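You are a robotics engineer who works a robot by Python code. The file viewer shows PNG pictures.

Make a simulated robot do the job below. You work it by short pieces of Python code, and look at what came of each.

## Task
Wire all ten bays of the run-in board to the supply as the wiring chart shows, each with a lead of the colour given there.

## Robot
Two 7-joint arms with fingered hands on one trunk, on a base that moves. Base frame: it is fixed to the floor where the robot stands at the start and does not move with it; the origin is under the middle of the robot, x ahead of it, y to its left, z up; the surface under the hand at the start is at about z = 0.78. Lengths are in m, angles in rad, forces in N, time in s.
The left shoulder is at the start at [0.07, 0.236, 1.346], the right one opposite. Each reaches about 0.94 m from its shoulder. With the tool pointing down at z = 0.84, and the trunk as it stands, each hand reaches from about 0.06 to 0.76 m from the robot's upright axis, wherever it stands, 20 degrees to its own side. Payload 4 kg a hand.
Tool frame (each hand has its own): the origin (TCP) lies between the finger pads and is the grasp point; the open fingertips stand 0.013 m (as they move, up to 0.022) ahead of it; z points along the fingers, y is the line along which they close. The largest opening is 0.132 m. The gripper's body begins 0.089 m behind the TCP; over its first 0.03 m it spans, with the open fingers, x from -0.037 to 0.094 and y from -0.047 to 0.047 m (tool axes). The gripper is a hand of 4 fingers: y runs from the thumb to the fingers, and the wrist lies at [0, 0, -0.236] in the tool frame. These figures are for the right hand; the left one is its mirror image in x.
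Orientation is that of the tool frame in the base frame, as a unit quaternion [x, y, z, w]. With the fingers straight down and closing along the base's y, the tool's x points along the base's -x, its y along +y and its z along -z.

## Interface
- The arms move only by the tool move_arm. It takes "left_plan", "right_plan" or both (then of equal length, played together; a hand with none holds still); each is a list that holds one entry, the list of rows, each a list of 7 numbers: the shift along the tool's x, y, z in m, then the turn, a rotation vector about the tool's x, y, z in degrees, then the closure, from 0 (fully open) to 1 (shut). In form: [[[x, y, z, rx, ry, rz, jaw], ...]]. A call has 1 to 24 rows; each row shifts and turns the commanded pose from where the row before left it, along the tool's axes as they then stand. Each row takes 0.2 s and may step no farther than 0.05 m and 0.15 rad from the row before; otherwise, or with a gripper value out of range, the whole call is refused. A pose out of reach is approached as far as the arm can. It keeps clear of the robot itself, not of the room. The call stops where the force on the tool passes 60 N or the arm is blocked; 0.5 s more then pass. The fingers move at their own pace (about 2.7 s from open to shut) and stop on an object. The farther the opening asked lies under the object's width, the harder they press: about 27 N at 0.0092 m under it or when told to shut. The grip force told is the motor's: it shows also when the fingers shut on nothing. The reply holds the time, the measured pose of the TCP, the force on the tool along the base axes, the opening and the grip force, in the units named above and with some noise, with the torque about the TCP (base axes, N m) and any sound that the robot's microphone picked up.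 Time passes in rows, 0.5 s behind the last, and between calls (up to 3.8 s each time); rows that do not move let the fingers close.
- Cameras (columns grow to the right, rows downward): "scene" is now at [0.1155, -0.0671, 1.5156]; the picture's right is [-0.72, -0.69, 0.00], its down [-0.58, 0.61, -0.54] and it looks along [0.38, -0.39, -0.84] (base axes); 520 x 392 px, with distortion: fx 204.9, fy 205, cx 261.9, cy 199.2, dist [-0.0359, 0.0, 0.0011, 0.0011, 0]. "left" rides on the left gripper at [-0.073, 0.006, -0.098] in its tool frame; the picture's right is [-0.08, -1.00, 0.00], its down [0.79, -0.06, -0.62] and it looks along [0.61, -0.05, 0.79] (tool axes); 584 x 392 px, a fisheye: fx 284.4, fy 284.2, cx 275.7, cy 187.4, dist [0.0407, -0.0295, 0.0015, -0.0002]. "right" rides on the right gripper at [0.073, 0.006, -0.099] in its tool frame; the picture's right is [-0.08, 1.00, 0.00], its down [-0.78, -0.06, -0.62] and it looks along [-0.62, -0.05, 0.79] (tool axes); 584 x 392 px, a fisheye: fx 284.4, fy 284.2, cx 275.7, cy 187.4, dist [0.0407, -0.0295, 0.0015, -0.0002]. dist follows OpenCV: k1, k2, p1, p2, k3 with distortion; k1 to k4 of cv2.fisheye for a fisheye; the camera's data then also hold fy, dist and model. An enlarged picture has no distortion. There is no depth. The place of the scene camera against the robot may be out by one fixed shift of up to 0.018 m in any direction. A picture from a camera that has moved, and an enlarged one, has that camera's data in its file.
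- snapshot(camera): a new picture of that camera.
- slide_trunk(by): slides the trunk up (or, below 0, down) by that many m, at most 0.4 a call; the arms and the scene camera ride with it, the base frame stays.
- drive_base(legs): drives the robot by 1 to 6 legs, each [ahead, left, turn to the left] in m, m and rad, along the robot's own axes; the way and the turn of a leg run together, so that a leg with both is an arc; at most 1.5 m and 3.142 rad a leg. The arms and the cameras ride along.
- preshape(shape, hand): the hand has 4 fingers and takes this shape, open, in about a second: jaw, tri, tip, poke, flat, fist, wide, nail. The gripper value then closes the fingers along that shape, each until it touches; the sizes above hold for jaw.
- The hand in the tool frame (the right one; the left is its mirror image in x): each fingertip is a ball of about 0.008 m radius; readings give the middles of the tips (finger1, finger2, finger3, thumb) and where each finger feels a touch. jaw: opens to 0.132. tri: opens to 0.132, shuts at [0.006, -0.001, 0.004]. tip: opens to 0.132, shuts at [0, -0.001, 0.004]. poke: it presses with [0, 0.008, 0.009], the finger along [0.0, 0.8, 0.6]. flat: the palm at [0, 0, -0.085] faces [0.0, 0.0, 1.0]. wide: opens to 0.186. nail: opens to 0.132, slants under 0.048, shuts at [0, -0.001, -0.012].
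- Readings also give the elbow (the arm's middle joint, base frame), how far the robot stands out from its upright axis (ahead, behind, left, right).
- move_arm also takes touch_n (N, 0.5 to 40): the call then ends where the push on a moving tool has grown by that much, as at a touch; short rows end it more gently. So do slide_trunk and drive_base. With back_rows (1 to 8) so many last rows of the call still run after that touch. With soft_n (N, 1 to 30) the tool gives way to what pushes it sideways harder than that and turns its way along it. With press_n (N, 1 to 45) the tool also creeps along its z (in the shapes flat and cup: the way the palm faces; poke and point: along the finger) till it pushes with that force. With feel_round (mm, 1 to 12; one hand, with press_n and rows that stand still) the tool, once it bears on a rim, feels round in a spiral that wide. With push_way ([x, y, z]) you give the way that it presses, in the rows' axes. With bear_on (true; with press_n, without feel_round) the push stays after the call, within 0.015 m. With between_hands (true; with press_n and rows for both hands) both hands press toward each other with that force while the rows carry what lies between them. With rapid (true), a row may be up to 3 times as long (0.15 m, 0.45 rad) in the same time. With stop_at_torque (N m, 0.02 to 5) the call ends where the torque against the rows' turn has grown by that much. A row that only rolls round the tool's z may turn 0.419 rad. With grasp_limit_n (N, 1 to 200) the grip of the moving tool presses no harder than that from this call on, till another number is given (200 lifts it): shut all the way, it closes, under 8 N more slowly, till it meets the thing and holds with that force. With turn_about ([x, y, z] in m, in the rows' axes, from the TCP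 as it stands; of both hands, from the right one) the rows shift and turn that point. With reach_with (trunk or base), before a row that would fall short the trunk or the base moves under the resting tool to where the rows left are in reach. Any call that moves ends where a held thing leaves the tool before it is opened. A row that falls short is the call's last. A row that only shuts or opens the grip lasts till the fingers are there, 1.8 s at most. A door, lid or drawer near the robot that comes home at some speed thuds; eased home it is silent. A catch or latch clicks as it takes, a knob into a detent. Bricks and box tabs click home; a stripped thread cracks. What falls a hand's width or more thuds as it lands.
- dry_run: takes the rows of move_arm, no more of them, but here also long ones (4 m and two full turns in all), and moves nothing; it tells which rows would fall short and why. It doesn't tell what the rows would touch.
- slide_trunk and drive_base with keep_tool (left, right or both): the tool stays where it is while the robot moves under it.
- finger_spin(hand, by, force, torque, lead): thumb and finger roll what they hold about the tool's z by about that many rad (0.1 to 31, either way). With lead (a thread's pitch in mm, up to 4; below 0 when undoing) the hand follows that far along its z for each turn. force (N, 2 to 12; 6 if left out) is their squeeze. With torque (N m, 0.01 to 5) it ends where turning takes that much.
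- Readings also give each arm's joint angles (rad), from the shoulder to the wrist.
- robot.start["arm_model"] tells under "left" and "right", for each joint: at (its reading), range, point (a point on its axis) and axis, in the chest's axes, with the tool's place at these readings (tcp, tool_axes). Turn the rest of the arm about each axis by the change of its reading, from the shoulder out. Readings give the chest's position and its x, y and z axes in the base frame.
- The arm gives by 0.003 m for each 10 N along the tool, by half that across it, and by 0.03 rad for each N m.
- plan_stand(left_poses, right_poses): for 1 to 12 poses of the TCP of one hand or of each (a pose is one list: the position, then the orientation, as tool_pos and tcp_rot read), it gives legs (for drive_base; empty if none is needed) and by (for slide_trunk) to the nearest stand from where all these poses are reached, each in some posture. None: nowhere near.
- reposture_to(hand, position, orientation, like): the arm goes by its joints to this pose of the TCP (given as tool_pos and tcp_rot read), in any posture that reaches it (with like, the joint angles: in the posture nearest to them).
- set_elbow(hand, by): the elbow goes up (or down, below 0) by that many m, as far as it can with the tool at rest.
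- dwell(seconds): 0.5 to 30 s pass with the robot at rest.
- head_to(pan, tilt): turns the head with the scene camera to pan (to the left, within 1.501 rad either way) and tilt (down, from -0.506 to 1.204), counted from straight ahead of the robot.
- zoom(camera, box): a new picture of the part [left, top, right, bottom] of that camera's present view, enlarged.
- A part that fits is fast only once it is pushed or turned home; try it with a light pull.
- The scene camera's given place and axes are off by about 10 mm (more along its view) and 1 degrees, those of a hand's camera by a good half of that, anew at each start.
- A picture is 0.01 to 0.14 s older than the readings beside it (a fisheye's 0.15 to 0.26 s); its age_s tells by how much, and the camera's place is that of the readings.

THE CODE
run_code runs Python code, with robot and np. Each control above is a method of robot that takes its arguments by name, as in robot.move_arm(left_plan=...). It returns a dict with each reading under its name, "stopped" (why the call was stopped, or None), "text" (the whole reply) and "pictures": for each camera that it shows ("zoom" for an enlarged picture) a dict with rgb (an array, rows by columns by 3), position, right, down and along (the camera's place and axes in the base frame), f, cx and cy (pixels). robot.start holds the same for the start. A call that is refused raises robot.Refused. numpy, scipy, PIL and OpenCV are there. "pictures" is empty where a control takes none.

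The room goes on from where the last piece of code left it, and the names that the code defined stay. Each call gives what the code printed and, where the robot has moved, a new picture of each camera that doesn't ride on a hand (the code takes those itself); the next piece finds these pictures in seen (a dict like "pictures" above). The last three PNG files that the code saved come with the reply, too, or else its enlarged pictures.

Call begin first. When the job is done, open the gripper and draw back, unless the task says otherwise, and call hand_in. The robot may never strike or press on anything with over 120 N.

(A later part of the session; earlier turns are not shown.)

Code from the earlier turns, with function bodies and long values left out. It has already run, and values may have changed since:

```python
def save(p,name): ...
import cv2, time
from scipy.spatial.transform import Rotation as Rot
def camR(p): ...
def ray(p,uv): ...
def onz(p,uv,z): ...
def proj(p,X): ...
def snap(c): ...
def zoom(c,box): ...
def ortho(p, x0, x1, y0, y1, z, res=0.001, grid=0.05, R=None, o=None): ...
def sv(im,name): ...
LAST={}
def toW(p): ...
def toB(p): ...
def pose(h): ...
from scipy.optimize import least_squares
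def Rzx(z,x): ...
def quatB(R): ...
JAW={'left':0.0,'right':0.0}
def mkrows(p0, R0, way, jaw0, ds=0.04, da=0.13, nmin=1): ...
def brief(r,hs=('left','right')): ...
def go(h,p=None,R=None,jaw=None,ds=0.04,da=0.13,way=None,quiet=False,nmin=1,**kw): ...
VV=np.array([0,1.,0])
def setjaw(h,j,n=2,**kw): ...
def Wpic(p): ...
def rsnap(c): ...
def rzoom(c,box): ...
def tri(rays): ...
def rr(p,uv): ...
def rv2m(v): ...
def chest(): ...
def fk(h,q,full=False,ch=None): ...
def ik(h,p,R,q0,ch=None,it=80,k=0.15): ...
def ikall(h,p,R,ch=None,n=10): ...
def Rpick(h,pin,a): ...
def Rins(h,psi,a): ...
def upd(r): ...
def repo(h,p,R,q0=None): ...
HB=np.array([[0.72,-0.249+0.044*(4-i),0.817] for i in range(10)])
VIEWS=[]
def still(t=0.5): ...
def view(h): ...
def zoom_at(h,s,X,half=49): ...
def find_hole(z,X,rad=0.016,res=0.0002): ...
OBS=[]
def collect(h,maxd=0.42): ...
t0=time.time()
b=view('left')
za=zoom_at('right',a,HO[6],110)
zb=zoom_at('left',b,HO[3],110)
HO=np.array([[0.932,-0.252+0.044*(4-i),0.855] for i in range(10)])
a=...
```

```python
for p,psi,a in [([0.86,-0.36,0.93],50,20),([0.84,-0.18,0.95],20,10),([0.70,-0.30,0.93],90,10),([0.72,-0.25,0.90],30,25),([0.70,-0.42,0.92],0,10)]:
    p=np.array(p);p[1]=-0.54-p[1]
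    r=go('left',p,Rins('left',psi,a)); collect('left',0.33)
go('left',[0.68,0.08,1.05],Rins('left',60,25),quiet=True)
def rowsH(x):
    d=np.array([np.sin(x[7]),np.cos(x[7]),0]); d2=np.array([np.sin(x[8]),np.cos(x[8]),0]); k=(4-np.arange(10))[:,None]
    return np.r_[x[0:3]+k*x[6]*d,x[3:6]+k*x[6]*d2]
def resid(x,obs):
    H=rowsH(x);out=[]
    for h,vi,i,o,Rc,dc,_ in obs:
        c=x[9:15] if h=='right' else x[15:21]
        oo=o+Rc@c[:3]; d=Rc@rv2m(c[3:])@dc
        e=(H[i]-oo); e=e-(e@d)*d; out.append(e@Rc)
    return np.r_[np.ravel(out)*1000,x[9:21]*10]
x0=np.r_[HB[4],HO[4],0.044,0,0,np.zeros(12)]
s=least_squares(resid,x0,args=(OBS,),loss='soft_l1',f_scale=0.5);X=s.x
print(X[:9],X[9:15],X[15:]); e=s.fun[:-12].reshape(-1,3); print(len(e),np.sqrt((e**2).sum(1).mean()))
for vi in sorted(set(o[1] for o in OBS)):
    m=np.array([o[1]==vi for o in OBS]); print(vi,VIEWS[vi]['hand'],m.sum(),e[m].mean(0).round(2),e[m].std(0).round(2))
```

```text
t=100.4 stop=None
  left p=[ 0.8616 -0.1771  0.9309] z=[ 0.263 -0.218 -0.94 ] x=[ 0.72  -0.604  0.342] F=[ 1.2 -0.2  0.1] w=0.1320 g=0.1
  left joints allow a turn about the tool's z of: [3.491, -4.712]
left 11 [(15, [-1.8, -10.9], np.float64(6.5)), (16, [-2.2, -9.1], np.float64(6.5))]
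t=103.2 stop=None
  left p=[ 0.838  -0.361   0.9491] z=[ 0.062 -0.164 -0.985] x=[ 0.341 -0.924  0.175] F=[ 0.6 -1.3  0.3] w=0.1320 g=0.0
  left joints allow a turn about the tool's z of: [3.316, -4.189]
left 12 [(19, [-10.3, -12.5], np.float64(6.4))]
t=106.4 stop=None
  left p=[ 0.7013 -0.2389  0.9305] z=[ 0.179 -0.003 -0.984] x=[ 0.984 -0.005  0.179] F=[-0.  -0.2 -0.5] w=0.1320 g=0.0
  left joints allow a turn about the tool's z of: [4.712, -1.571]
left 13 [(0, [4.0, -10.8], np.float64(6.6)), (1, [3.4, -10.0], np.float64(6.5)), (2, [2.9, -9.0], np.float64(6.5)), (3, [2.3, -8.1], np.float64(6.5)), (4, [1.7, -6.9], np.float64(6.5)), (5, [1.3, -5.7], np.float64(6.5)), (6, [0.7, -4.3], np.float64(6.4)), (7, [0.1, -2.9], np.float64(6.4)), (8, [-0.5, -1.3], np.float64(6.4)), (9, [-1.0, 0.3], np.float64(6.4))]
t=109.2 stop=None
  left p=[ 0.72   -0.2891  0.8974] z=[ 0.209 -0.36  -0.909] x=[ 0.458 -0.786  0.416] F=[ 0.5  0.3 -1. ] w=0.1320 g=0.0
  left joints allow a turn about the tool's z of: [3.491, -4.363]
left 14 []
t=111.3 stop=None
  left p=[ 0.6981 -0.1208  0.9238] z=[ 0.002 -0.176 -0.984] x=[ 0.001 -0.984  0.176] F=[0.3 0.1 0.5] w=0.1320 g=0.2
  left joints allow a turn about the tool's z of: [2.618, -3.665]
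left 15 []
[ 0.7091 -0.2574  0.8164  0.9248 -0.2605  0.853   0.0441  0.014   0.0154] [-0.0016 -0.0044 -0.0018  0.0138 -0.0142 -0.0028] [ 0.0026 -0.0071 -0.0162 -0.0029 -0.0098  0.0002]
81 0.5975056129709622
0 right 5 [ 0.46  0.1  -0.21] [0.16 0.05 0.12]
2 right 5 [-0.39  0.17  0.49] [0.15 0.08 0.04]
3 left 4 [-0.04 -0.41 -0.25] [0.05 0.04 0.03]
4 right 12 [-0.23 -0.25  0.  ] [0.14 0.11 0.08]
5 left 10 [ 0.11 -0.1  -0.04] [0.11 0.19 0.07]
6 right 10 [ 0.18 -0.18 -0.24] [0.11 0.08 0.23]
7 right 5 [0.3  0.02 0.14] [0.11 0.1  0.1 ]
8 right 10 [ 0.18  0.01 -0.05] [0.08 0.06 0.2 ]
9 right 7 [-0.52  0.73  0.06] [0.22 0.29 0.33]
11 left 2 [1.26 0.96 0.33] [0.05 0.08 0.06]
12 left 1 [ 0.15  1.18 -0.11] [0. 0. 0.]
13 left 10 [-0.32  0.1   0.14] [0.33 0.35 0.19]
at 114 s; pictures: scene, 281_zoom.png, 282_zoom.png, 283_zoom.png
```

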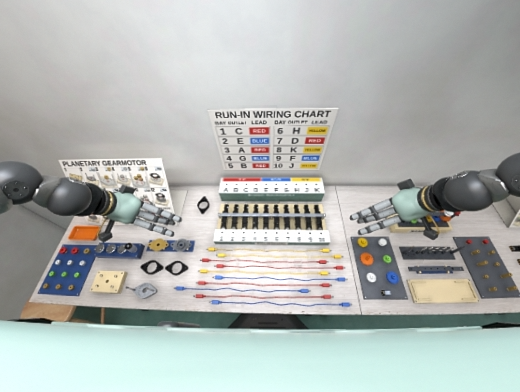

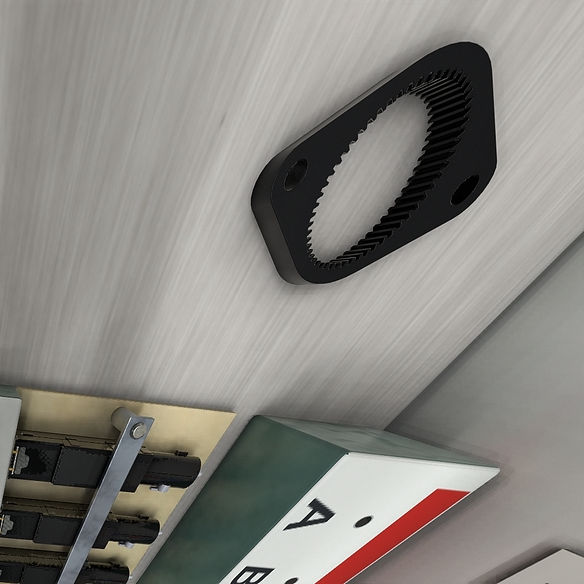

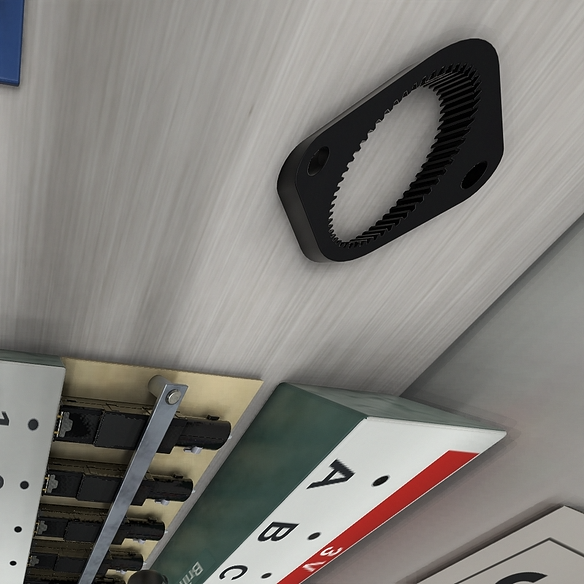

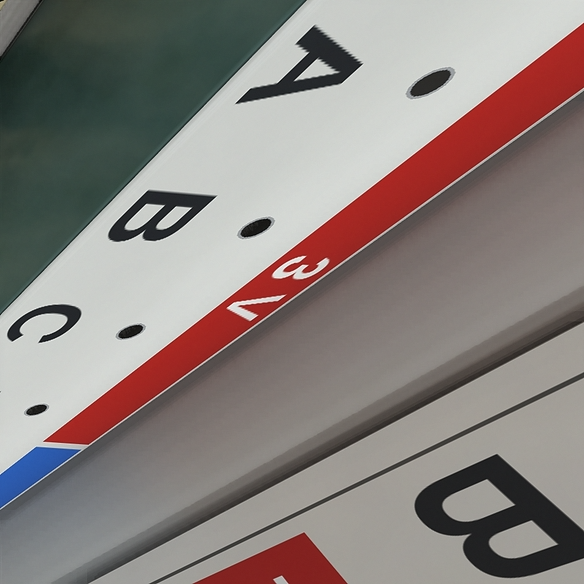

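```python
CAL={'right':X[9:15].copy(),'left':X[15:21].copy(),'scene':np.zeros(6)}
H=rowsH(X);HB=H[:10];HO=H[10:]
def cal(p,h):
    q=dict(p);Rc=camR(p);c=CAL[h];q['raw']=(np.array(p['position']),Rc)
    q['position']=p['position']+Rc@c[:3];R2=Rc@rv2m(c[3:6]);q['right'],q['down'],q['along']=R2.T
    return q
def rsnap(c): return cal(Wpic(robot.snapshot(camera=c)['pictures'][c]),c)
def rzoom(c,box): return cal(Wpic(robot.zoom(camera=c,box=[int(round(b)) for b in box])['pictures']['zoom']),c)
A=[]
for i in range(6):
    still(); s=rsnap('right'); A.append(np.r_[pose('right')[0],s['raw'][0],s['raw'][1][:,2]])
print(np.array(A))
def collect(h,maxd=0.42):
    s=view(h); H=np.r_[HB,HO]; uv=proj(s,H); got=[]
    vi=len(VIEWS); VIEWS.append({k:v for k,v in s.items() if k!='rgb'})
    zs=[]
    for i in range(20):
        d=H[i]-s['position']
        if not(15<uv[i,0]<569 and 12<uv[i,1]<380) or np.linalg.norm(d)>maxd or -d[2]/np.linalg.norm(d)<0.3: continue
        z=None
        for zz in zs:
            u=proj(zz,H[i])[0]
            if (u>50).all() and (u<534).all(): z=zz
        if z is None: z=zoom_at(h,s,H[i],65); zs.append(z)
        b,im=find_hole(z,H[i],0.009,0.00012)
        if b is not None:
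            dd=b[0]-z['position'];dd/=np.linalg.norm(dd)
            OBS.append((h,vi,i,z['raw'][0],z['raw'][1],dd@camR(z),b[1])); got.append((i,((b[0]-H[i])[:2]*1000).round(1).tolist()))
    print(h,vi,got)
for h in ['left','right']:
    for p,psi,a in [([0.72,-0.40,0.92],10,15),([0.72,-0.25,0.88],30,30),([0.72,-0.2,0.89],60,30),([0.70,-0.3,0.90],110,15),([0.88,-0.3,0.92],80,20),([0.90,-0.2,0.92],35,30),([0.89,-0.38,0.92],35,30)]:
        p=np.array(p)
        if h=='left': p[1]=-0.56-p[1]
        r=go(h,p,Rins(h,psi,a),quiet=True); collect(h,0.3)
    go(h,[0.68,0.08 if h=='left' else -0.62,1.05],Rins(h,60,25),quiet=True)
x0=X.copy()
s=least_squares(resid,x0,args=(OBS,),loss='soft_l1',f_scale=0.5);X=s.x
print(X[:9],X[9:15],X[15:]); e=s.fun[:-12].reshape(-1,3); print(len(e),np.sqrt((e**2).sum(1).mean()))
for vi in sorted(set(o[1] for o in OBS)):
    m=np.array([o[1]==vi for o in OBS]); print(vi,VIEWS[vi]['hand'],m.sum(),e[m].mean(0).round(2),e[m].std(0).round(2))
sv(np.zeros((8,8,3),np.uint8),'a.png')
```

```text
[[ 0.6818 -0.5982  1.0481  0.5869 -0.6487  1.1079  0.7908  0.404  -0.4597]
 [ 0.6819 -0.5982  1.0481  0.587  -0.6487  1.1079  0.7908  0.4041 -0.4598]
 [ 0.682  -0.5983  1.048   0.5872 -0.6487  1.1078  0.7908  0.404  -0.4598]
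 [ 0.682  -0.5983  1.048   0.5871 -0.6487  1.1078  0.7908  0.404  -0.4599]
 [ 0.682  -0.5983  1.048   0.5871 -0.6487  1.1078  0.7908  0.404  -0.4599]
 [ 0.682  -0.5983  1.048   0.5871 -0.6487  1.1078  0.7908  0.404  -0.4599]]
left 16 [(1, [0.3, 2.7]), (2, [0.2, 2.8]), (3, [0.1, 2.9]), (4, [0.0, 3.0]), (10, [-1.8, 2.5]), (11, [-1.5, 2.8]), (12, [-1.5, 3.1])]
left 17 [(4, [-1.8, 1.3]), (5, [-1.9, 1.5]), (6, [-1.9, 1.7]), (7, [-2.0, 2.0]), (8, [-2.1, 2.2])]
left 18 [(3, [-0.2, 2.4]), (4, [-0.2, 2.2]), (5, [-0.1, 2.0]), (7, [-0.5, 1.4]), (8, [-0.4, 0.9]), (9, [0.0, 0.4])]
left 19 [(0, [-0.4, 1.5]), (1, [-0.4, 1.4]), (2, [-0.5, 1.2]), (3, [-0.6, 1.1]), (4, [-0.6, 1.0]), (6, [-0.6, 0.6]), (7, [-0.8, 0.4]), (8, [-0.9, 0.1])]
left 20 [(10, [-2.7, -0.2]), (11, [-2.6, 0.0]), (12, [-2.6, 0.3]), (13, [-2.5, 0.5]), (14, [-2.6, 0.7]), (15, [-2.7, 1.0]), (16, [-2.6, 1.3]), (17, [-2.7, 1.5]), (18, [-2.8, 2.0])]
left 21 [(8, [-1.7, 0.7]), (9, [-1.9, 0.4]), (14, [-0.8, 1.3]), (15, [-0.8, 1.3]), (16, [-0.7, 1.2]), (17, [-0.7, 1.0]), (18, [-0.7, 0.8]), (19, [-0.6, 0.6])]
left 22 [(4, [0.3, 1.0]), (5, [0.2, 1.2]), (10, [-0.8, 0.5]), (11, [-0.7, 0.7]), (12, [-0.7, 0.9]), (13, [-0.6, 1.0]), (14, [-0.5, 1.2]), (15, [-0.5, 1.5])]
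right 23 [(4, [0.0, -2.7]), (5, [-0.1, -2.4]), (6, [-0.2, -2.2]), (7, [-0.2, -2.0]), (8, [-0.3, -1.7]), (17, [-1.4, -2.3]), (18, [-1.5, -2.1])]
right 24 [(0, [0.3, 0.8]), (1, [0.2, 0.3]), (2, [0.2, -0.1]), (3, [0.1, -0.5]), (4, [0.0, -0.8])]
right 25 [(0, [1.9, 0.2]), (1, [1.8, 0.0]), (2, [1.7, -0.3]), (3, [1.7, -0.6]), (4, [1.4, -1.0]), (5, [1.5, -1.4])]
right 26 [(0, [1.4, 0.4]), (1, [1.3, 0.5]), (2, [1.2, 0.5]), (3, [1.2, 0.5]), (4, [1.3, 0.6]), (5, [1.4, 0.4]), (6, [1.3, 0.2]), (7, [1.1, 0.2]), (8, [1.0, -0.1]), (9, [1.0, -0.4])]
right 27 [(11, [-1.7, -1.0]), (12, [-1.6, -0.6]), (13, [-1.4, -0.1]), (14, [-1.2, 0.2]), (15, [-1.2, 0.4]), (16, [-1.3, 0.4]), (17, [-0.9, 0.6]), (18, [-0.8, 0.7]), (19, [-0.7, 0.7])]
right 28 [(0, [1.4, -1.9]), (1, [1.3, -1.6]), (10, [0.4, -1.9]), (11, [0.3, -1.7]), (12, [0.3, -1.6]), (13, [0.3, -1.5]), (14, [0.3, -1.4])]
right 29 [(4, [-1.9, -1.1]), (5, [-2.0, -1.2]), (14, [-0.3, -0.0]), (15, [-0.3, -0.5]), (16, [-0.2, -0.9]), (17, [-0.2, -1.3]), (18, [-0.2, -1.8]), (19, [-0.2, -2.4])]
[ 0.7098 -0.2572  0.8161  0.9249 -0.2608  0.8521  0.0441  0.0173  0.0163] [-0.0013 -0.0043 -0.001   0.0159 -0.0165 -0.0008] [ 0.0026 -0.0063 -0.0145 -0.0002 -0.0112  0.0021]
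184 0.8907555851544582
0 right 5 [ 0.54 -0.05 -0.35] [0.15 0.07 0.1 ]
2 right 5 [-0.33  0.24  0.47] [0.18 0.13 0.05]
3 left 4 [-0.05 -0.4  -0.28] [0.14 0.07 0.07]
4 right 12 [-0.11 -0.32 -0.03] [0.19 0.07 0.07]
5 left 10 [ 0.25 -0.21 -0.04] [0.28 0.13 0.11]
6 right 10 [ 0.05 -0.5  -0.3 ] [0.17 0.13 0.18]
7 right 5 [ 0.06 -0.17 -0.  ] [0.08 0.11 0.04]
8 right 10 [0.39 0.33 0.02] [0.09 0.1  0.27]
9 right 7 [-0.98  0.87  0.15] [0.29 0.24 0.45]
11 left 2 [1.4  0.59 0.39] [0.01 0.   0.06]
12 left 1 [ 0.73  0.76 -0.11] [0. 0. 0.]
13 left 10 [-0.07 -0.06 -0.03] [0.07 0.24 0.11]
16 left 7 [0.26 1.18 0.22] [0.15 0.24 0.22]
17 left 5 [1.44 0.64 0.36] [0.06 0.16 0.18]
18 left 6 [-0.68 -0.5   0.06] [0.32 0.18 0.34]
19 left 8 [-0.65 -0.09  0.05] [0.22 0.15 0.29]
20 left 9 [-0.27  0.73  0.13] [0.05 0.25 0.11]
21 left 8 [ 0.14 -0.37  0.1 ] [0.31 0.12 0.33]
22 left 8 [ 0.07 -0.3  -0.23] [0.14 0.27 0.18]
23 right 7 [0.18 1.65 0.51] [0.23 0.21 0.28]
24 right 5 [-0.35  0.2   0.11] [0.14 0.18 0.04]
25 right 6 [ 0.86 -0.67 -0.22] [0.13 0.05 0.29]
26 right 10 [-0.36 -0.64 -0.4 ] [0.15 0.16 0.13]
27 right 9 [-0.42  0.37  0.01] [0.18 0.06 0.16]
28 right 7 [ 0.7   0.07 -0.03] [0.27 0.19 0.17]
29 right 8 [0.   0.06 0.67] [0.74 0.27 0.75]
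at 157 s; pictures: scene, a.png
```

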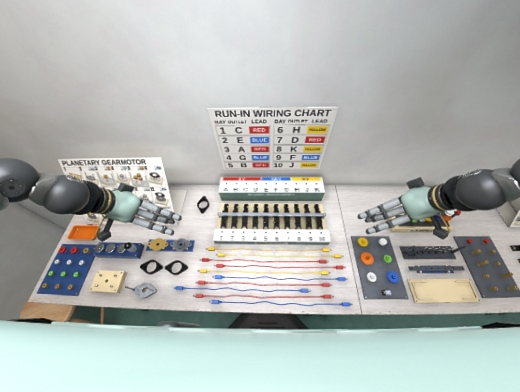

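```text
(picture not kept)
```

```python
CAL['right']=X[9:15].copy();CAL['left']=X[15:21].copy()
H=rowsH(X);HB=H[:10];HO=H[10:]
r=go('left',[0.62,0.2,1.08],Rins('left',60,25))
r=go('right',[0.56,-0.2,0.97],Rpick('right',VV,50)); print(r['right_joint angles'])
a=view('right')
r=go('right',[0.49,-0.07,0.88],Rpick('right',VV,50)); print(r['right_joint angles'],r['right_elbow'])
b=view('right')
save(a,'a.png');save(b,'b.png')
sv(np.vstack([ortho(p,0.4,0.7,-0.3,0.15,0.785,0.0007,0.05) for p in (a,b)]),'c.png')
```

```text
t=158.7 stop=None
  left p=[0.62   0.2002 1.0778] z=[ 0.37  -0.212 -0.905] x=[ 0.783 -0.453  0.426] F=[0.4 0.2 0.4] w=0.1315 g=0.0
  left joints allow a turn about the tool's z of: [2.618, -3.316]
t=163.4 stop=None
  right p=[ 0.5578 -0.1975  0.9703] z=[-0.004  0.64  -0.768] x=[0.001 0.768 0.64 ] F=[ 0.7  0.6 -0.3] w=0.1308 g=0.0
  right joints allow a turn about the tool's z of: [0.524, -5.934]
[1.037, 0.642, -1.785, 2.115, -0.559, -0.396, 2.609]
t=165.6 stop=None
  right p=[ 0.4898 -0.0701  0.8795] z=[ 0.007  0.646 -0.763] x=[0.004 0.763 0.646] F=[ 0.3 -0.5  0.3] w=0.1308 g=0.2
  right joints allow a turn about the tool's z of: [1.745, -6.109]
[0.81, 0.248, -1.888, 1.789, -0.346, -0.567, 2.496] [0.4023, -0.6717, 1.1831]
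at 166 s; pictures: scene, a.png, b.png, c.png
```

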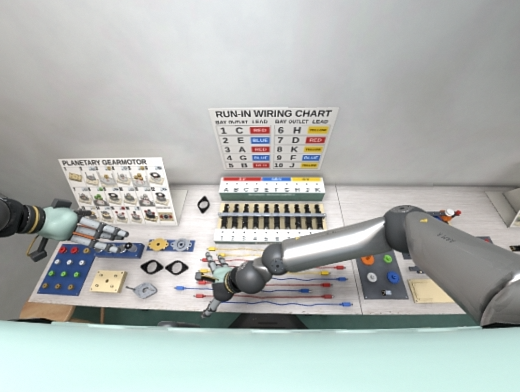

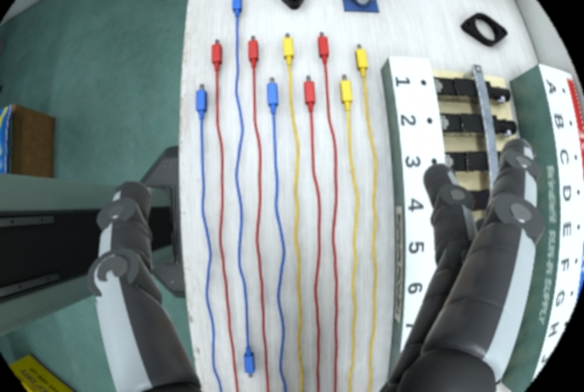

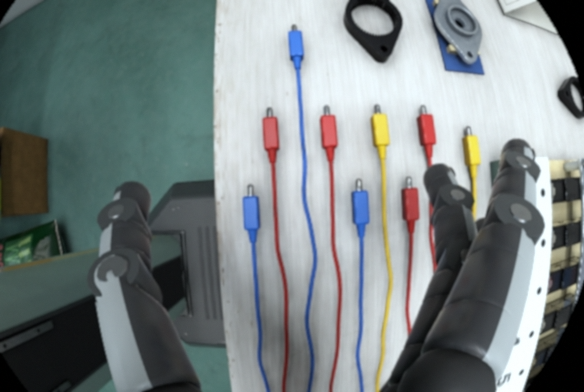

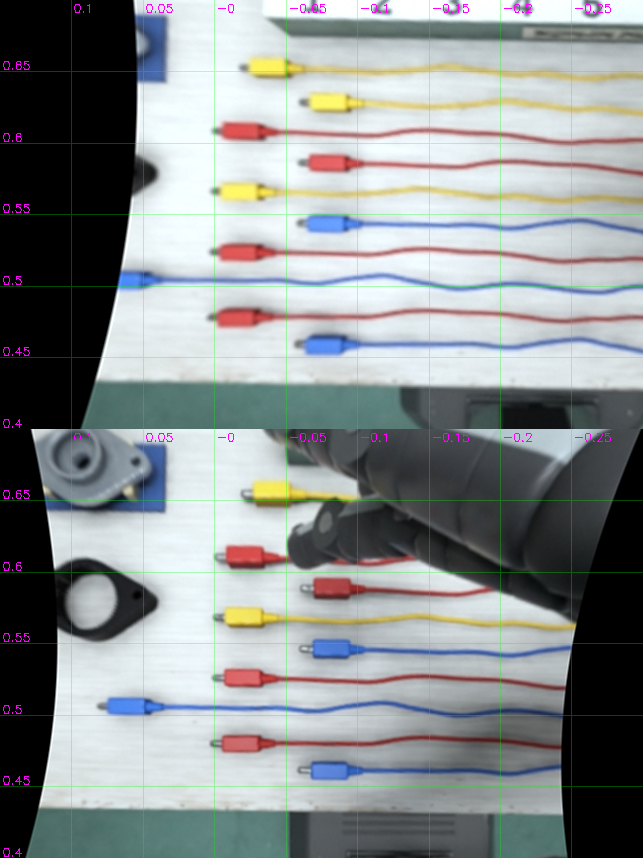

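```python
r=go('right',[0.461,-0.075,0.825],Rpick('right',VV,50),jaw=0.84); r=setjaw('right',0.84,6); print(r['right_fingertips'],r['right_width'])
b=view('right')
zb=zoom_at('right',b,[0.461,-0.08,0.785],60)
sv(ortho(zb,0.445,0.477,-0.115,-0.05,0.786,0.00008,0.005),'a.png')
r=go('left',[0.50,0.08,0.87],Rins('left',10,40)); print(r['left_joint angles'])
c=view('left'); save(c,'b.png')
zc=zoom_at('left',c,[0.461,-0.075,0.80],50); save(zc,'c.png')
```

```text
t=167.2 stop=None
  right p=[ 0.4601 -0.0734  0.8242] z=[-0.002  0.645 -0.764] x=[-0.002  0.764  0.645] F=[-0.   0.1  0.2] w=0.0947 g=0.0
  right joints allow a turn about the tool's z of: [1.92, -5.934]
[[0.0229, 0.1029, -0.0131], [-0.0002, 0.0177, 0.0055], [-0.0227, 0.1032, -0.0129], [0.0, -0.0207, 0.0027]] 0.0231
t=172.0 stop=None
  left p=[0.4981 0.078  0.8705] z=[ 0.108 -0.633 -0.767] x=[ 0.133 -0.755  0.642] F=[ 0.8 -0.  -0.6] w=0.1315 g=0.0
  left joints allow a turn about the tool's z of: [1.745, -4.189]
[1.059, 1.477, -2.234, 1.845, -0.171, 0.354, -1.196]
at 173 s; pictures: scene, a.png, b.png, c.png
```

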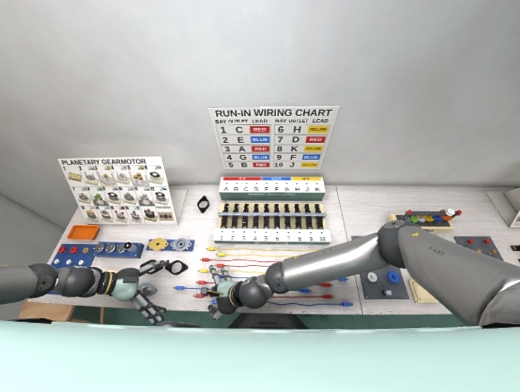

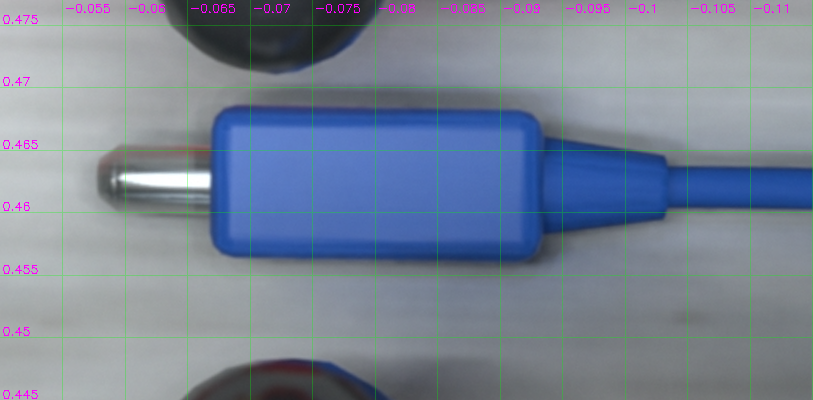

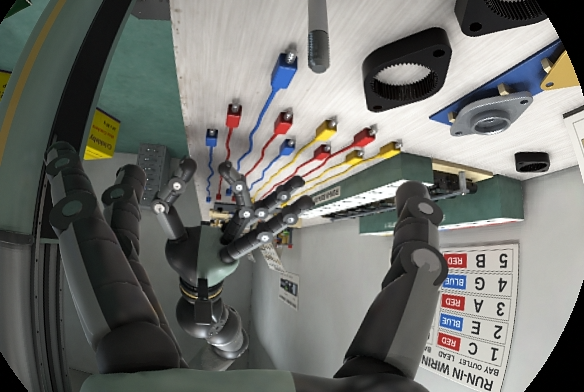

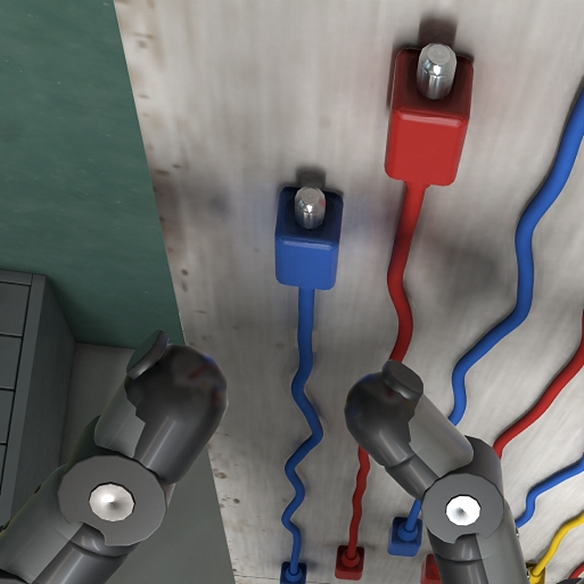

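```python
r=go('left',[0.47,0.05,0.93],Rins('left',10,25))
def Rpk(h,pin,a,roll):
    pin=np.array(pin,float);pin/=np.linalg.norm(pin)
    R=Rpick(h,pin,a); s=np.sign(np.cross(pin,R[:,1])[2])
    return rv2m(pin*np.radians(roll)*s)@R
def tips(h):
    p,R=pose(h); return np.array(LAST[h+'_fingertips'])@R.T+p
def settle(h,p,R,n=3,tol=0.0004):
    for i in range(n):
        p0,R0=pose(h)
        if np.linalg.norm(p0-p)<tol and Rot.from_matrix(R0.T@R).magnitude()<0.005: break
        r=go(h,p,R,quiet=True)
        if r['stopped']: return r
R=Rpk('right',VV,40,4)
r=go('right',[0.4635,-0.083,0.815],R,jaw=0.86); r=setjaw('right',0.86,3)
print(tips('right'),r['right_width'])
for i in range(3):
    settle('right',np.array([0.4635,-0.083,0.815]),R,1); print(pose('right')[0], Rot.from_matrix(pose('right')[1].T@R).as_rotvec())
```

```text
t=173.5 stop=None
  left p=[0.4697 0.0519 0.9284] z=[ 0.078 -0.417 -0.906] x=[ 0.155 -0.892  0.424] F=[-0.5  0.5  0. ] w=0.1315 g=0.2
  left joints allow a turn about the tool's z of: [1.745, -4.014]
t=174.4 stop=None
  right p=[ 0.4647 -0.0812  0.8143] z=[ 0.042  0.763 -0.645] x=[-0.054  0.646  0.761] F=[0.6 0.4 1.1] w=0.0177 g=0.0
  right joints allow a turn about the tool's z of: [2.094, -5.585]
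[[ 0.5641 -0.0755  0.8447]
 [ 0.4808 -0.0783  0.8108]
 [ 0.5677 -0.1061  0.8103]
 [ 0.4452 -0.0804  0.8104]] 0.0189
[ 0.4625 -0.0832  0.8154] [-0.0028  0.0039 -0.0003]
[ 0.4632 -0.0844  0.8159] [ 0.0071 -0.0018  0.0006]
[ 0.4645 -0.0824  0.8144] [ 0.0024 -0.0042 -0.0034]
at 177 s; pictures: scene
```

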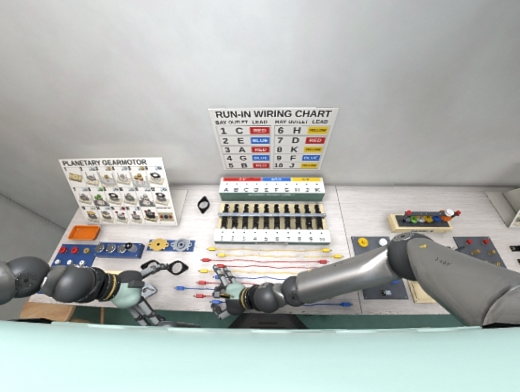

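```python
def colmask(im,col):
    f=im.astype(float);r,g,b=f[...,0],f[...,1],f[...,2]
    if col=='blue': return (b-r>45)&(b-g>20)
    if col=='red': return (r-g>45)&(r-b>45)
    return (r-b>55)&(g-b>45)
def find_plug(z,X,col,rad=0.03,res=0.00015,zz=0.787):
    im=ortho(z,X[0]-rad,X[0]+rad,X[1]-rad,X[1]+rad,zz,res,None)
    m=colmask(im,col).astype(np.uint8)
    m=cv2.morphologyEx(m,cv2.MORPH_CLOSE,np.ones((9,9),np.uint8))
    k=int(0.0095/res)|1
    o=cv2.morphologyEx(m,cv2.MORPH_OPEN,cv2.getStructuringElement(cv2.MORPH_ELLIPSE,(k,k)))
    cs,_=cv2.findContours(o,cv2.RETR_EXTERNAL,cv2.CHAIN_APPROX_NONE)
    best=None
    for c in cs:
        (cx,cy),(w,hh),ang=cv2.minAreaRect(c)
        if w<hh: w,hh,ang=hh,w,ang+90
        P=np.array([X[0]+rad-cy*res,X[1]+rad-cx*res,zz]); d=np.array([-np.sin(np.radians(ang)),-np.cos(np.radians(ang)),0])
        if best is None or np.linalg.norm(P-X)<np.linalg.norm(best[0]-X): best=(P,d,w*res,hh*res,c)
    if best is not None: cv2.drawContours(im,[best[4]],-1,(0,255,0),1)
    return best,im
for k in range(7):
    if k in(1,2,5): upd(robot.move_arm(right_plan=[[[0,0,0,0,0,0,0.86]]]))
    if k in(3,4): upd(robot.move_arm(right_plan=[[[0,0.001*(1 if k==3 else -1),0,0,0,0,0.86]]]))
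    p1=pose('right')[0]
    b=view('right'); zb=zoom_at('right',b,[0.4625,-0.08,0.785],70)
    f,im=find_plug(zb,np.array([0.4625,-0.08,0.787]),'blue')
    print(k,p1,pose('right')[0],f[0],f[1],round(f[2],4),round(f[3],4),proj(b,f[0]))
sv(im,'a.png');save(b,'b.png')
```

```text
0 [ 0.4645 -0.0824  0.8144] [ 0.4644 -0.0826  0.8144] [ 0.4611 -0.0799  0.787 ] [-0.  1.  0.] 0.0285 0.0121 [[275.5135 202.2714]]
1 [ 0.4644 -0.0826  0.8144] [ 0.4644 -0.0826  0.8144] [ 0.461  -0.0799  0.787 ] [-0.  1.  0.] 0.0283 0.0123 [[275.2974 202.2394]]
2 [ 0.4644 -0.0826  0.8144] [ 0.4645 -0.0826  0.8145] [ 0.461  -0.0799  0.787 ] [-0.  1.  0.] 0.0283 0.0123 [[275.2974 202.2676]]
3 [ 0.4667 -0.08    0.8149] [ 0.4667 -0.0802  0.8152] [ 0.4613 -0.0806  0.787 ] [-0.  1.  0.] 0.0282 0.012 [[274.2427 203.4829]]
4 [ 0.4655 -0.0809  0.8149] [ 0.4655 -0.0809  0.8149] [ 0.4612 -0.0806  0.787 ] [ 0. -1.  0.] 0.0282 0.0121 [[274.1259 203.1758]]
5 [ 0.4655 -0.081   0.8149] [ 0.4655 -0.0809  0.8149] [ 0.4612 -0.0806  0.787 ] [-0.0147 -0.9999  0.    ] 0.0282 0.0121 [[274.2676 203.1084]]
6 [ 0.4655 -0.0809  0.8149] [ 0.4655 -0.0809  0.8149] [ 0.4612 -0.0806  0.787 ] [-0.0139 -0.9999  0.    ] 0.0282 0.0121 [[274.286  203.3107]]
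at 183 s; pictures: scene, a.png, b.png
```

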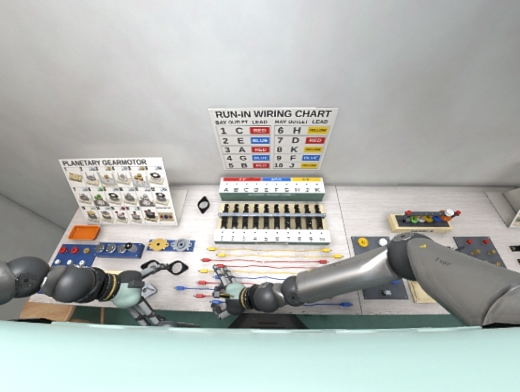

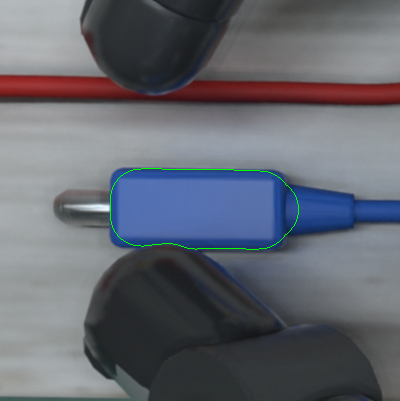

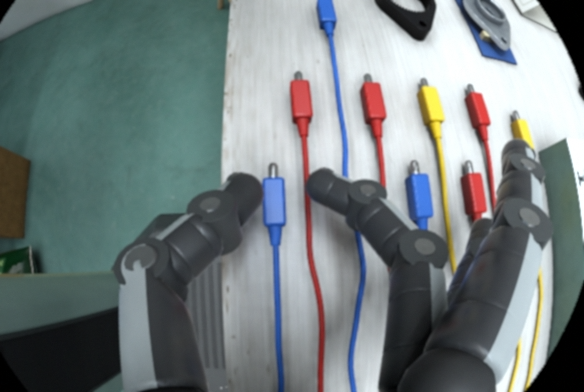

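```python
def mid(h): t=tips(h); return (t[1]+t[3])/2
def rel(h,d,jaw=None,n=1,rot=None,**kw):
    p,R=pose(h); j=JAW[h] if jaw is None else jaw
    rv=np.zeros(3) if rot is None else np.degrees(R.T@np.array(rot))/n
    rows=[];Rk=R.copy()
    for i in range(n):
        rows.append([float(x) for x in [*(Rk.T@np.array(d,float)/n),*rv,j]]); Rk=Rk@rv2m(np.radians(rv))
    r=upd(robot.move_arm(**{h+'_plan':[rows]},**kw)); JAW[h]=j; return r
tg=np.array([0.4605,-0.0803])
d=tg-mid('right')[:2]
r=rel('right',[d[0],d[1],-0.010],n=2); print(tips('right'))
d=tg-mid('right')[:2]
r=rel('right',[d[0],d[1],0]); print(tips('right'))
r=rel('right',[0,0,-0.016],n=8,touch_n=2); brief(r,['right']); print(tips('right'))
b=view('right'); save(zoom_at('right',b,[0.4625,-0.08,0.785],70),'a.png')
c=view('left'); save(zoom_at('left',c,[0.48,-0.08,0.785],80),'b.png')
```

```text
[[ 0.5612 -0.0798  0.8382]
 [ 0.478  -0.0805  0.8043]
 [ 0.5647 -0.1089  0.8037]
 [ 0.4423 -0.0824  0.8038]]
[[ 0.5601 -0.0784  0.8354]
 [ 0.4769 -0.0791  0.8015]
 [ 0.5636 -0.1074  0.8009]
 [ 0.4412 -0.0809  0.801 ]]
t=186.2 stop=stopped in row 7 (right hand): the force on the tool changed by as much as was asked; the commanded pose now lies on the row's line, as far along as the tool got
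  right p=[ 0.4627 -0.0828  0.7961] z=[ 0.045  0.769 -0.637] x=[-0.051  0.639  0.768] F=[-0.3  0.9  1.1] w=0.0171 g=0.1
  right joints allow a turn about the tool's z of: [2.094, -5.585] | stopped in row 7 (right hand): the force on the tool changed by as much as was asked; the commanded pose now lies on the row's line, as far along as the tool got
[[ 0.5626 -0.0776  0.8275]
 [ 0.4793 -0.0784  0.7937]
 [ 0.5661 -0.1066  0.7931]
 [ 0.4442 -0.0796  0.7917]]
at 187 s; pictures: scene, a.png, b.png
```

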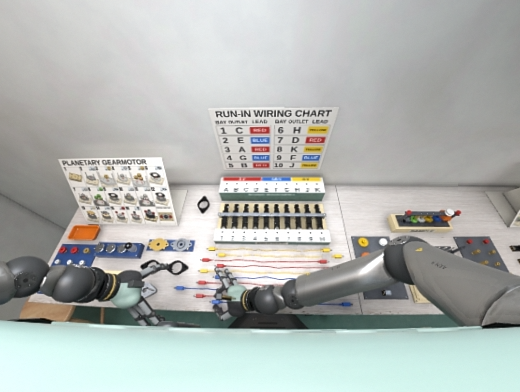

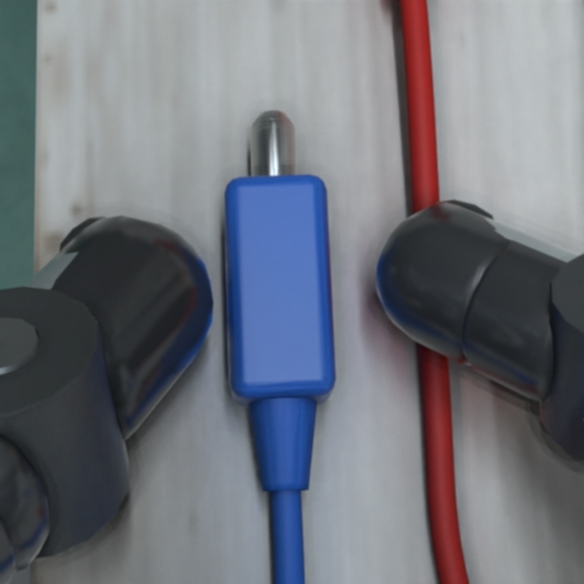

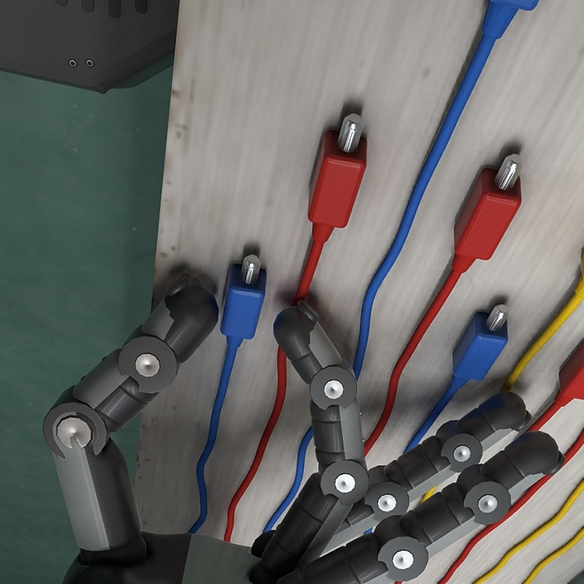

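```python
r=rel('right',[0,0,-0.002],n=4,touch_n=3); print(r['text']); print(tips('right'))
b=view('right'); zb=zoom_at('right',b,[0.4625,-0.08,0.785],70);save(zb,'a.png')
c=view('left'); zc=zoom_at('left',c,[0.463,-0.08,0.785],45);save(zc,'b.png')
```

```text
time_s: 188.6
left_tool_pos: [0.4699, -0.0654, 0.9292]
left_tcp_rot: [-0.665, 0.714, -0.15, -0.159]
left_wrist_force: [1.0, 0.0, 0.1]
left_ft_torque: [-0.01, 0.0, 0.03]
left_width: 0.1315
left_finger_force: 0.1
left_shape: tip
left_fingertips: [[-0.0232, 0.1023, -0.0107], [0.0004, 0.0736, 0.0056], [0.0236, 0.1021, -0.0111], [-0.0003, -0.0754, 0.0045]]
left_joint angles: [1.147, 1.651, -2.129, 2.244, -0.476, -0.126, -1.127]
left_elbow: [0.3751, 0.239, 1.411]
right_tool_pos: [0.4287, -0.1919, 0.7961]
right_tcp_rot: [0.705, 0.567, 0.354, -0.236]
right_wrist_force: [0.0, -0.5, -0.6]
right_ft_torque: [0.0, 0.0, 0.01]
right_width: 0.0179
right_finger_force: 0.0
right_shape: tip
right_fingertips: [[0.0224, 0.1018, -0.0115], [0.0001, 0.0164, 0.0057], [-0.0228, 0.103, -0.0117], [-0.0004, -0.0197, 0.0041]]
right_joint angles: [0.632, 0.272, -2.053, 1.538, 0.112, -0.286, 2.145]
right_elbow: [0.3465, -0.6668, 1.143]
right joints allow a turn about the tool's z of: [2.094, -5.585]
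trunk travel left (down, up): [-0.907, 0.033]
robot x, y, heading: [0.1753, -0.3134, -0.248]
stands out: [0.339, 0.288, 0.658, 0.379]
chest position: [0.1731, -0.3101, 1.4281]
chest axes: [[0.9696, -0.2447, -0.0016], [0.2447, 0.9696, -0.0016], [0.002, 0.0012, 1.0]]
head pan, tilt: [-0.002, 0.998]
stopped in row 3 (right hand): the force on the tool changed by as much as was asked; the commanded pose now lies on the row's line, as far along as the tool got
[[ 0.5623 -0.0774  0.8276]
 [ 0.479  -0.0781  0.7937]
 [ 0.5657 -0.1065  0.7931]
 [ 0.443  -0.0795  0.7918]]
at 190 s; pictures: scene, a.png, b.png
```

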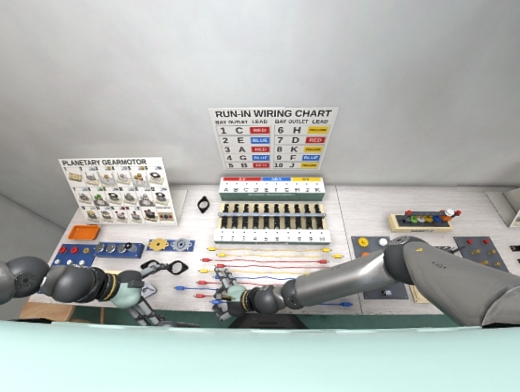

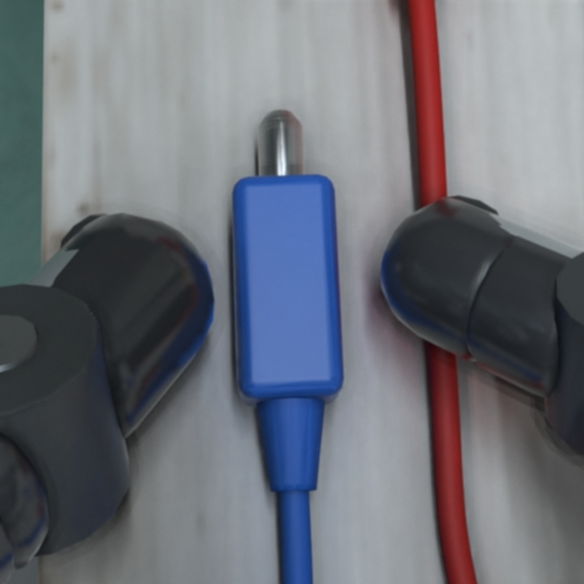

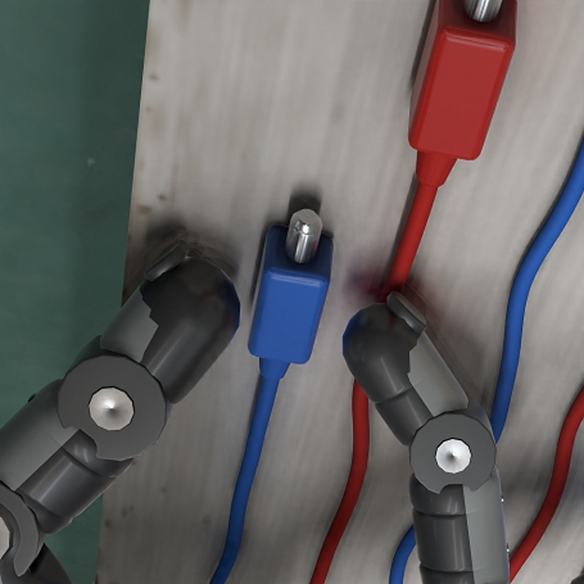

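```python
print('pin tip',tri([rr(zb,[279,111]),rr(zc,[305,224])]))
print('top rear far corner',tri([rr(zb,[332,383]),rr(zc,[303,360])]))
print('top rear near corner',tri([rr(zb,[248,385]),rr(zc,[255,353])]))
print('top front near corner',tri([rr(zb,[243,186]),rr(zc,[272,272])]))
print('thumb',tri([rr(zb,[138,290]),rr(zc,[190,312])]))
print('finger',tri([rr(zb,[447,268]),rr(zc,[384,345])]))
print('thumb r',76/zb['f']*np.linalg.norm(tips('right')[3]-zb['position']),'finger r',65/zb['f']*np.linalg.norm(tips('right')[1]-zb['position']))
print(proj(zb,tips('right')),proj(zc,tips('right')))
```

```text
pin tip (array([ 0.4614, -0.0574,  0.7853]), [np.float64(0.0007953065474896023), np.float64(0.0007953065474896227)])
top rear far corner (array([ 0.4658, -0.0914,  0.7885]), [np.float64(0.000657089781829366), np.float64(0.0006570897818295034)])
top rear near corner (array([ 0.4565, -0.0913,  0.7888]), [np.float64(0.00046264500482338683), np.float64(0.00046264500482345877)])
top front near corner (array([ 0.4569, -0.0677,  0.7884]), [np.float64(0.0004985600806283088), np.float64(0.0004985600806282941)])
thumb (array([ 0.4441, -0.0801,  0.7905]), [np.float64(0.000890984246769363), np.float64(0.000890984246769382)])
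finger (array([ 0.4794, -0.0794,  0.7911]), [np.float64(0.0006608806130337297), np.float64(0.0006608806130337673)])
thumb r 0.00871152974729712 finger r 0.007388854133945133
[[1475.2067  108.1158]
 [ 428.2498  259.9281]
 [1254.0741  479.4118]
 [ 110.1368  290.5913]] [[815.8238 569.5776]
 [380.0395 345.5095]
 [767.3532 496.39  ]
 [182.5155 307.8611]]
at 190 s; pictures: none, as the robot has not moved
```

```python
r=rel('right',[0,0,0.001]); r=rel('right',[-0.0055,0,0],n=2); print(tips('right'))
r=rel('right',[0,0,-0.008],n=8,touch_n=2.5); brief(r,['right']); print(tips('right'))
b=view('right'); zb=zoom_at('right',b,[0.4625,-0.08,0.785],70);save(zb,'a.png')
c=view('left'); zc=zoom_at('left',c,[0.463,-0.08,0.785],45);save(zc,'b.png')
```

```text
[[ 0.5561 -0.0786  0.8271]
 [ 0.4728 -0.0792  0.7932]
 [ 0.5595 -0.1076  0.7926]
 [ 0.4367 -0.0806  0.7913]]
t=192.2 stop=stopped in row 4 (right hand): the force on the tool changed by as much as was asked; the commanded pose now lies on the row's line, as far along as the tool got
  right p=[ 0.4557 -0.0825  0.7955] z=[ 0.047  0.769 -0.638] x=[-0.05   0.64   0.767] F=[-0.1  0.2 -0.6] w=0.0182 g=0.1
  right joints allow a turn about the tool's z of: [2.094, -5.585] | stopped in row 4 (right hand): the force on the tool changed by as much as was asked; the commanded pose now lies on the row's line, as far along as the tool got
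[[ 0.5556 -0.0774  0.827 ]
 [ 0.4723 -0.0781  0.7931]
 [ 0.559  -0.1065  0.7925]
 [ 0.4366 -0.0807  0.7919]]
at 193 s; pictures: scene, a.png, b.png
```

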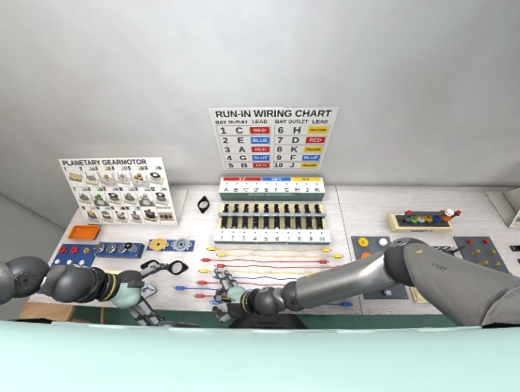

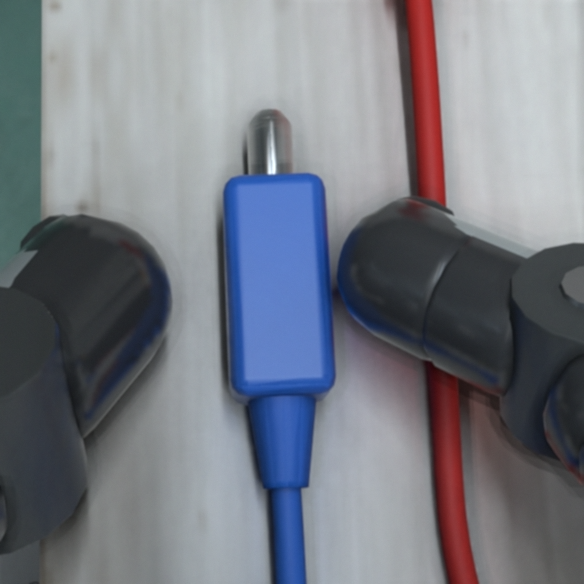

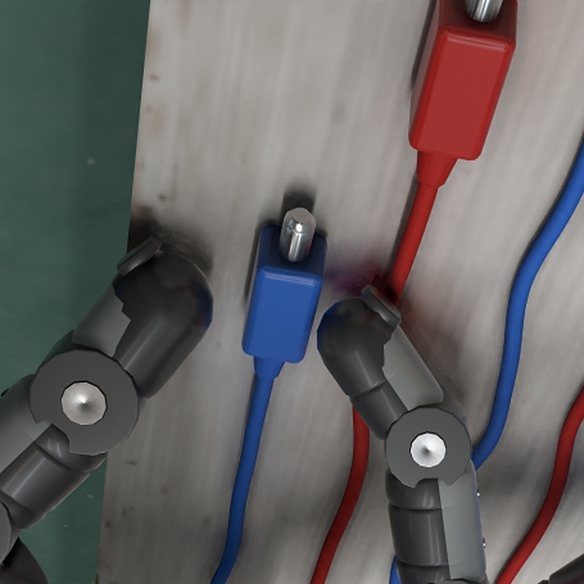

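```python
r=rel('right',[0.004,0,0.0003],n=2)
r=rel('right',[0,0,-0.003],n=6,touch_n=2)
print(tips('right'))
r=setjaw('right',1.0,4,grasp_limit_n=15); print(r['text']); print(tips('right'))
b=view('right'); zb=zoom_at('right',b,[0.4625,-0.08,0.785],70);save(zb,'a.png')
c=view('left'); zc=zoom_at('left',c,[0.463,-0.08,0.785],45);save(zc,'b.png')
r=rel('right',[0,0,0.024],n=4); brief(r,['right']); print(r['right_fingertips'])
c=view('left'); zc=zoom_at('left',c,mid('right'),45);save(zc,'c.png')
```

```text
[[ 0.56   -0.0771  0.8261]
 [ 0.4767 -0.0779  0.7923]
 [ 0.5635 -0.1061  0.7917]
 [ 0.4415 -0.0799  0.7917]]
time_s: 197.8
left_tool_pos: [0.4699, -0.0654, 0.9292]
left_tcp_rot: [-0.665, 0.714, -0.151, -0.158]
left_wrist_force: [0.9, 0.1, -1.1]
left_mean force: [-0.07, -0.2, 0.01]
left_ft_torque: [-0.01, -0.04, 0.01]
left_width: 0.1315
left_finger_force: 0.1
left_shape: tip
left_fingertips: [[-0.0232, 0.1023, -0.0107], [0.0004, 0.0736, 0.0056], [0.0236, 0.1021, -0.0111], [-0.0003, -0.0754, 0.0045]]
left_joint angles: [1.147, 1.651, -2.129, 2.243, -0.476, -0.126, -1.127]
left_elbow: [0.3751, 0.239, 1.411]
right_tool_pos: [0.4257, -0.1925, 0.7945]
right_tcp_rot: [0.704, 0.569, 0.354, -0.234]
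right_wrist_force: [1.3, -0.4, 1.8]
right_mean force: [0.18, -0.08, 0.49]
right_ft_torque: [-0.14, -0.19, -0.02]
right_width: 0.0083
right_finger_force: 14.4
right_shape: tip
right_fingertips: [[0.0228, 0.0859, -0.0003], [-0.0002, 0.01, 0.0049], [-0.0228, 0.0903, -0.0032], [-0.0006, -0.0138, 0.0032]]
right_touch: [-, [0.0001, 0.0051, 0.0056], [-0.028, 0.0891, 0.0011], [-0.0002, -0.007, 0.0031]]
right_joint angles: [0.625, 0.278, -2.046, 1.543, 0.113, -0.291, 2.131]
right_elbow: [0.3469, -0.6681, 1.142]
right joints allow a turn about the tool's z of: [2.094, -5.585]
trunk travel left (down, up): [-0.907, 0.033]
robot x, y, heading: [0.1753, -0.3134, -0.248]
stands out: [0.337, 0.288, 0.658, 0.38]
chest position: [0.1731, -0.3102, 1.4282]
chest axes: [[0.9696, -0.2448, -0.0016], [0.2448, 0.9696, -0.0015], [0.0019, 0.0011, 1.0]]
head pan, tilt: [-0.002, 0.998]
[[ 0.544  -0.0695  0.8184]
 [ 0.4698 -0.0802  0.7919]
 [ 0.5508 -0.101   0.7857]
 [ 0.446  -0.0817  0.791 ]]
t=200.2 stop=None
  right p=[ 0.4608 -0.0845  0.8198] z=[ 0.048  0.767 -0.64 ] x=[-0.049  0.642  0.765] F=[-0.1  0.7 -1.2] w=0.0082 g=15.0
  right joints allow a turn about the tool's z of: [2.094, -5.585]
[[0.0221, 0.0781, 0.0029], [-0.0002, 0.01, 0.0049], [-0.0236, 0.0809, 0.0029], [-0.0006, -0.0138, 0.0032]]
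at 201 s; pictures: scene, a.png, b.png, c.png
```

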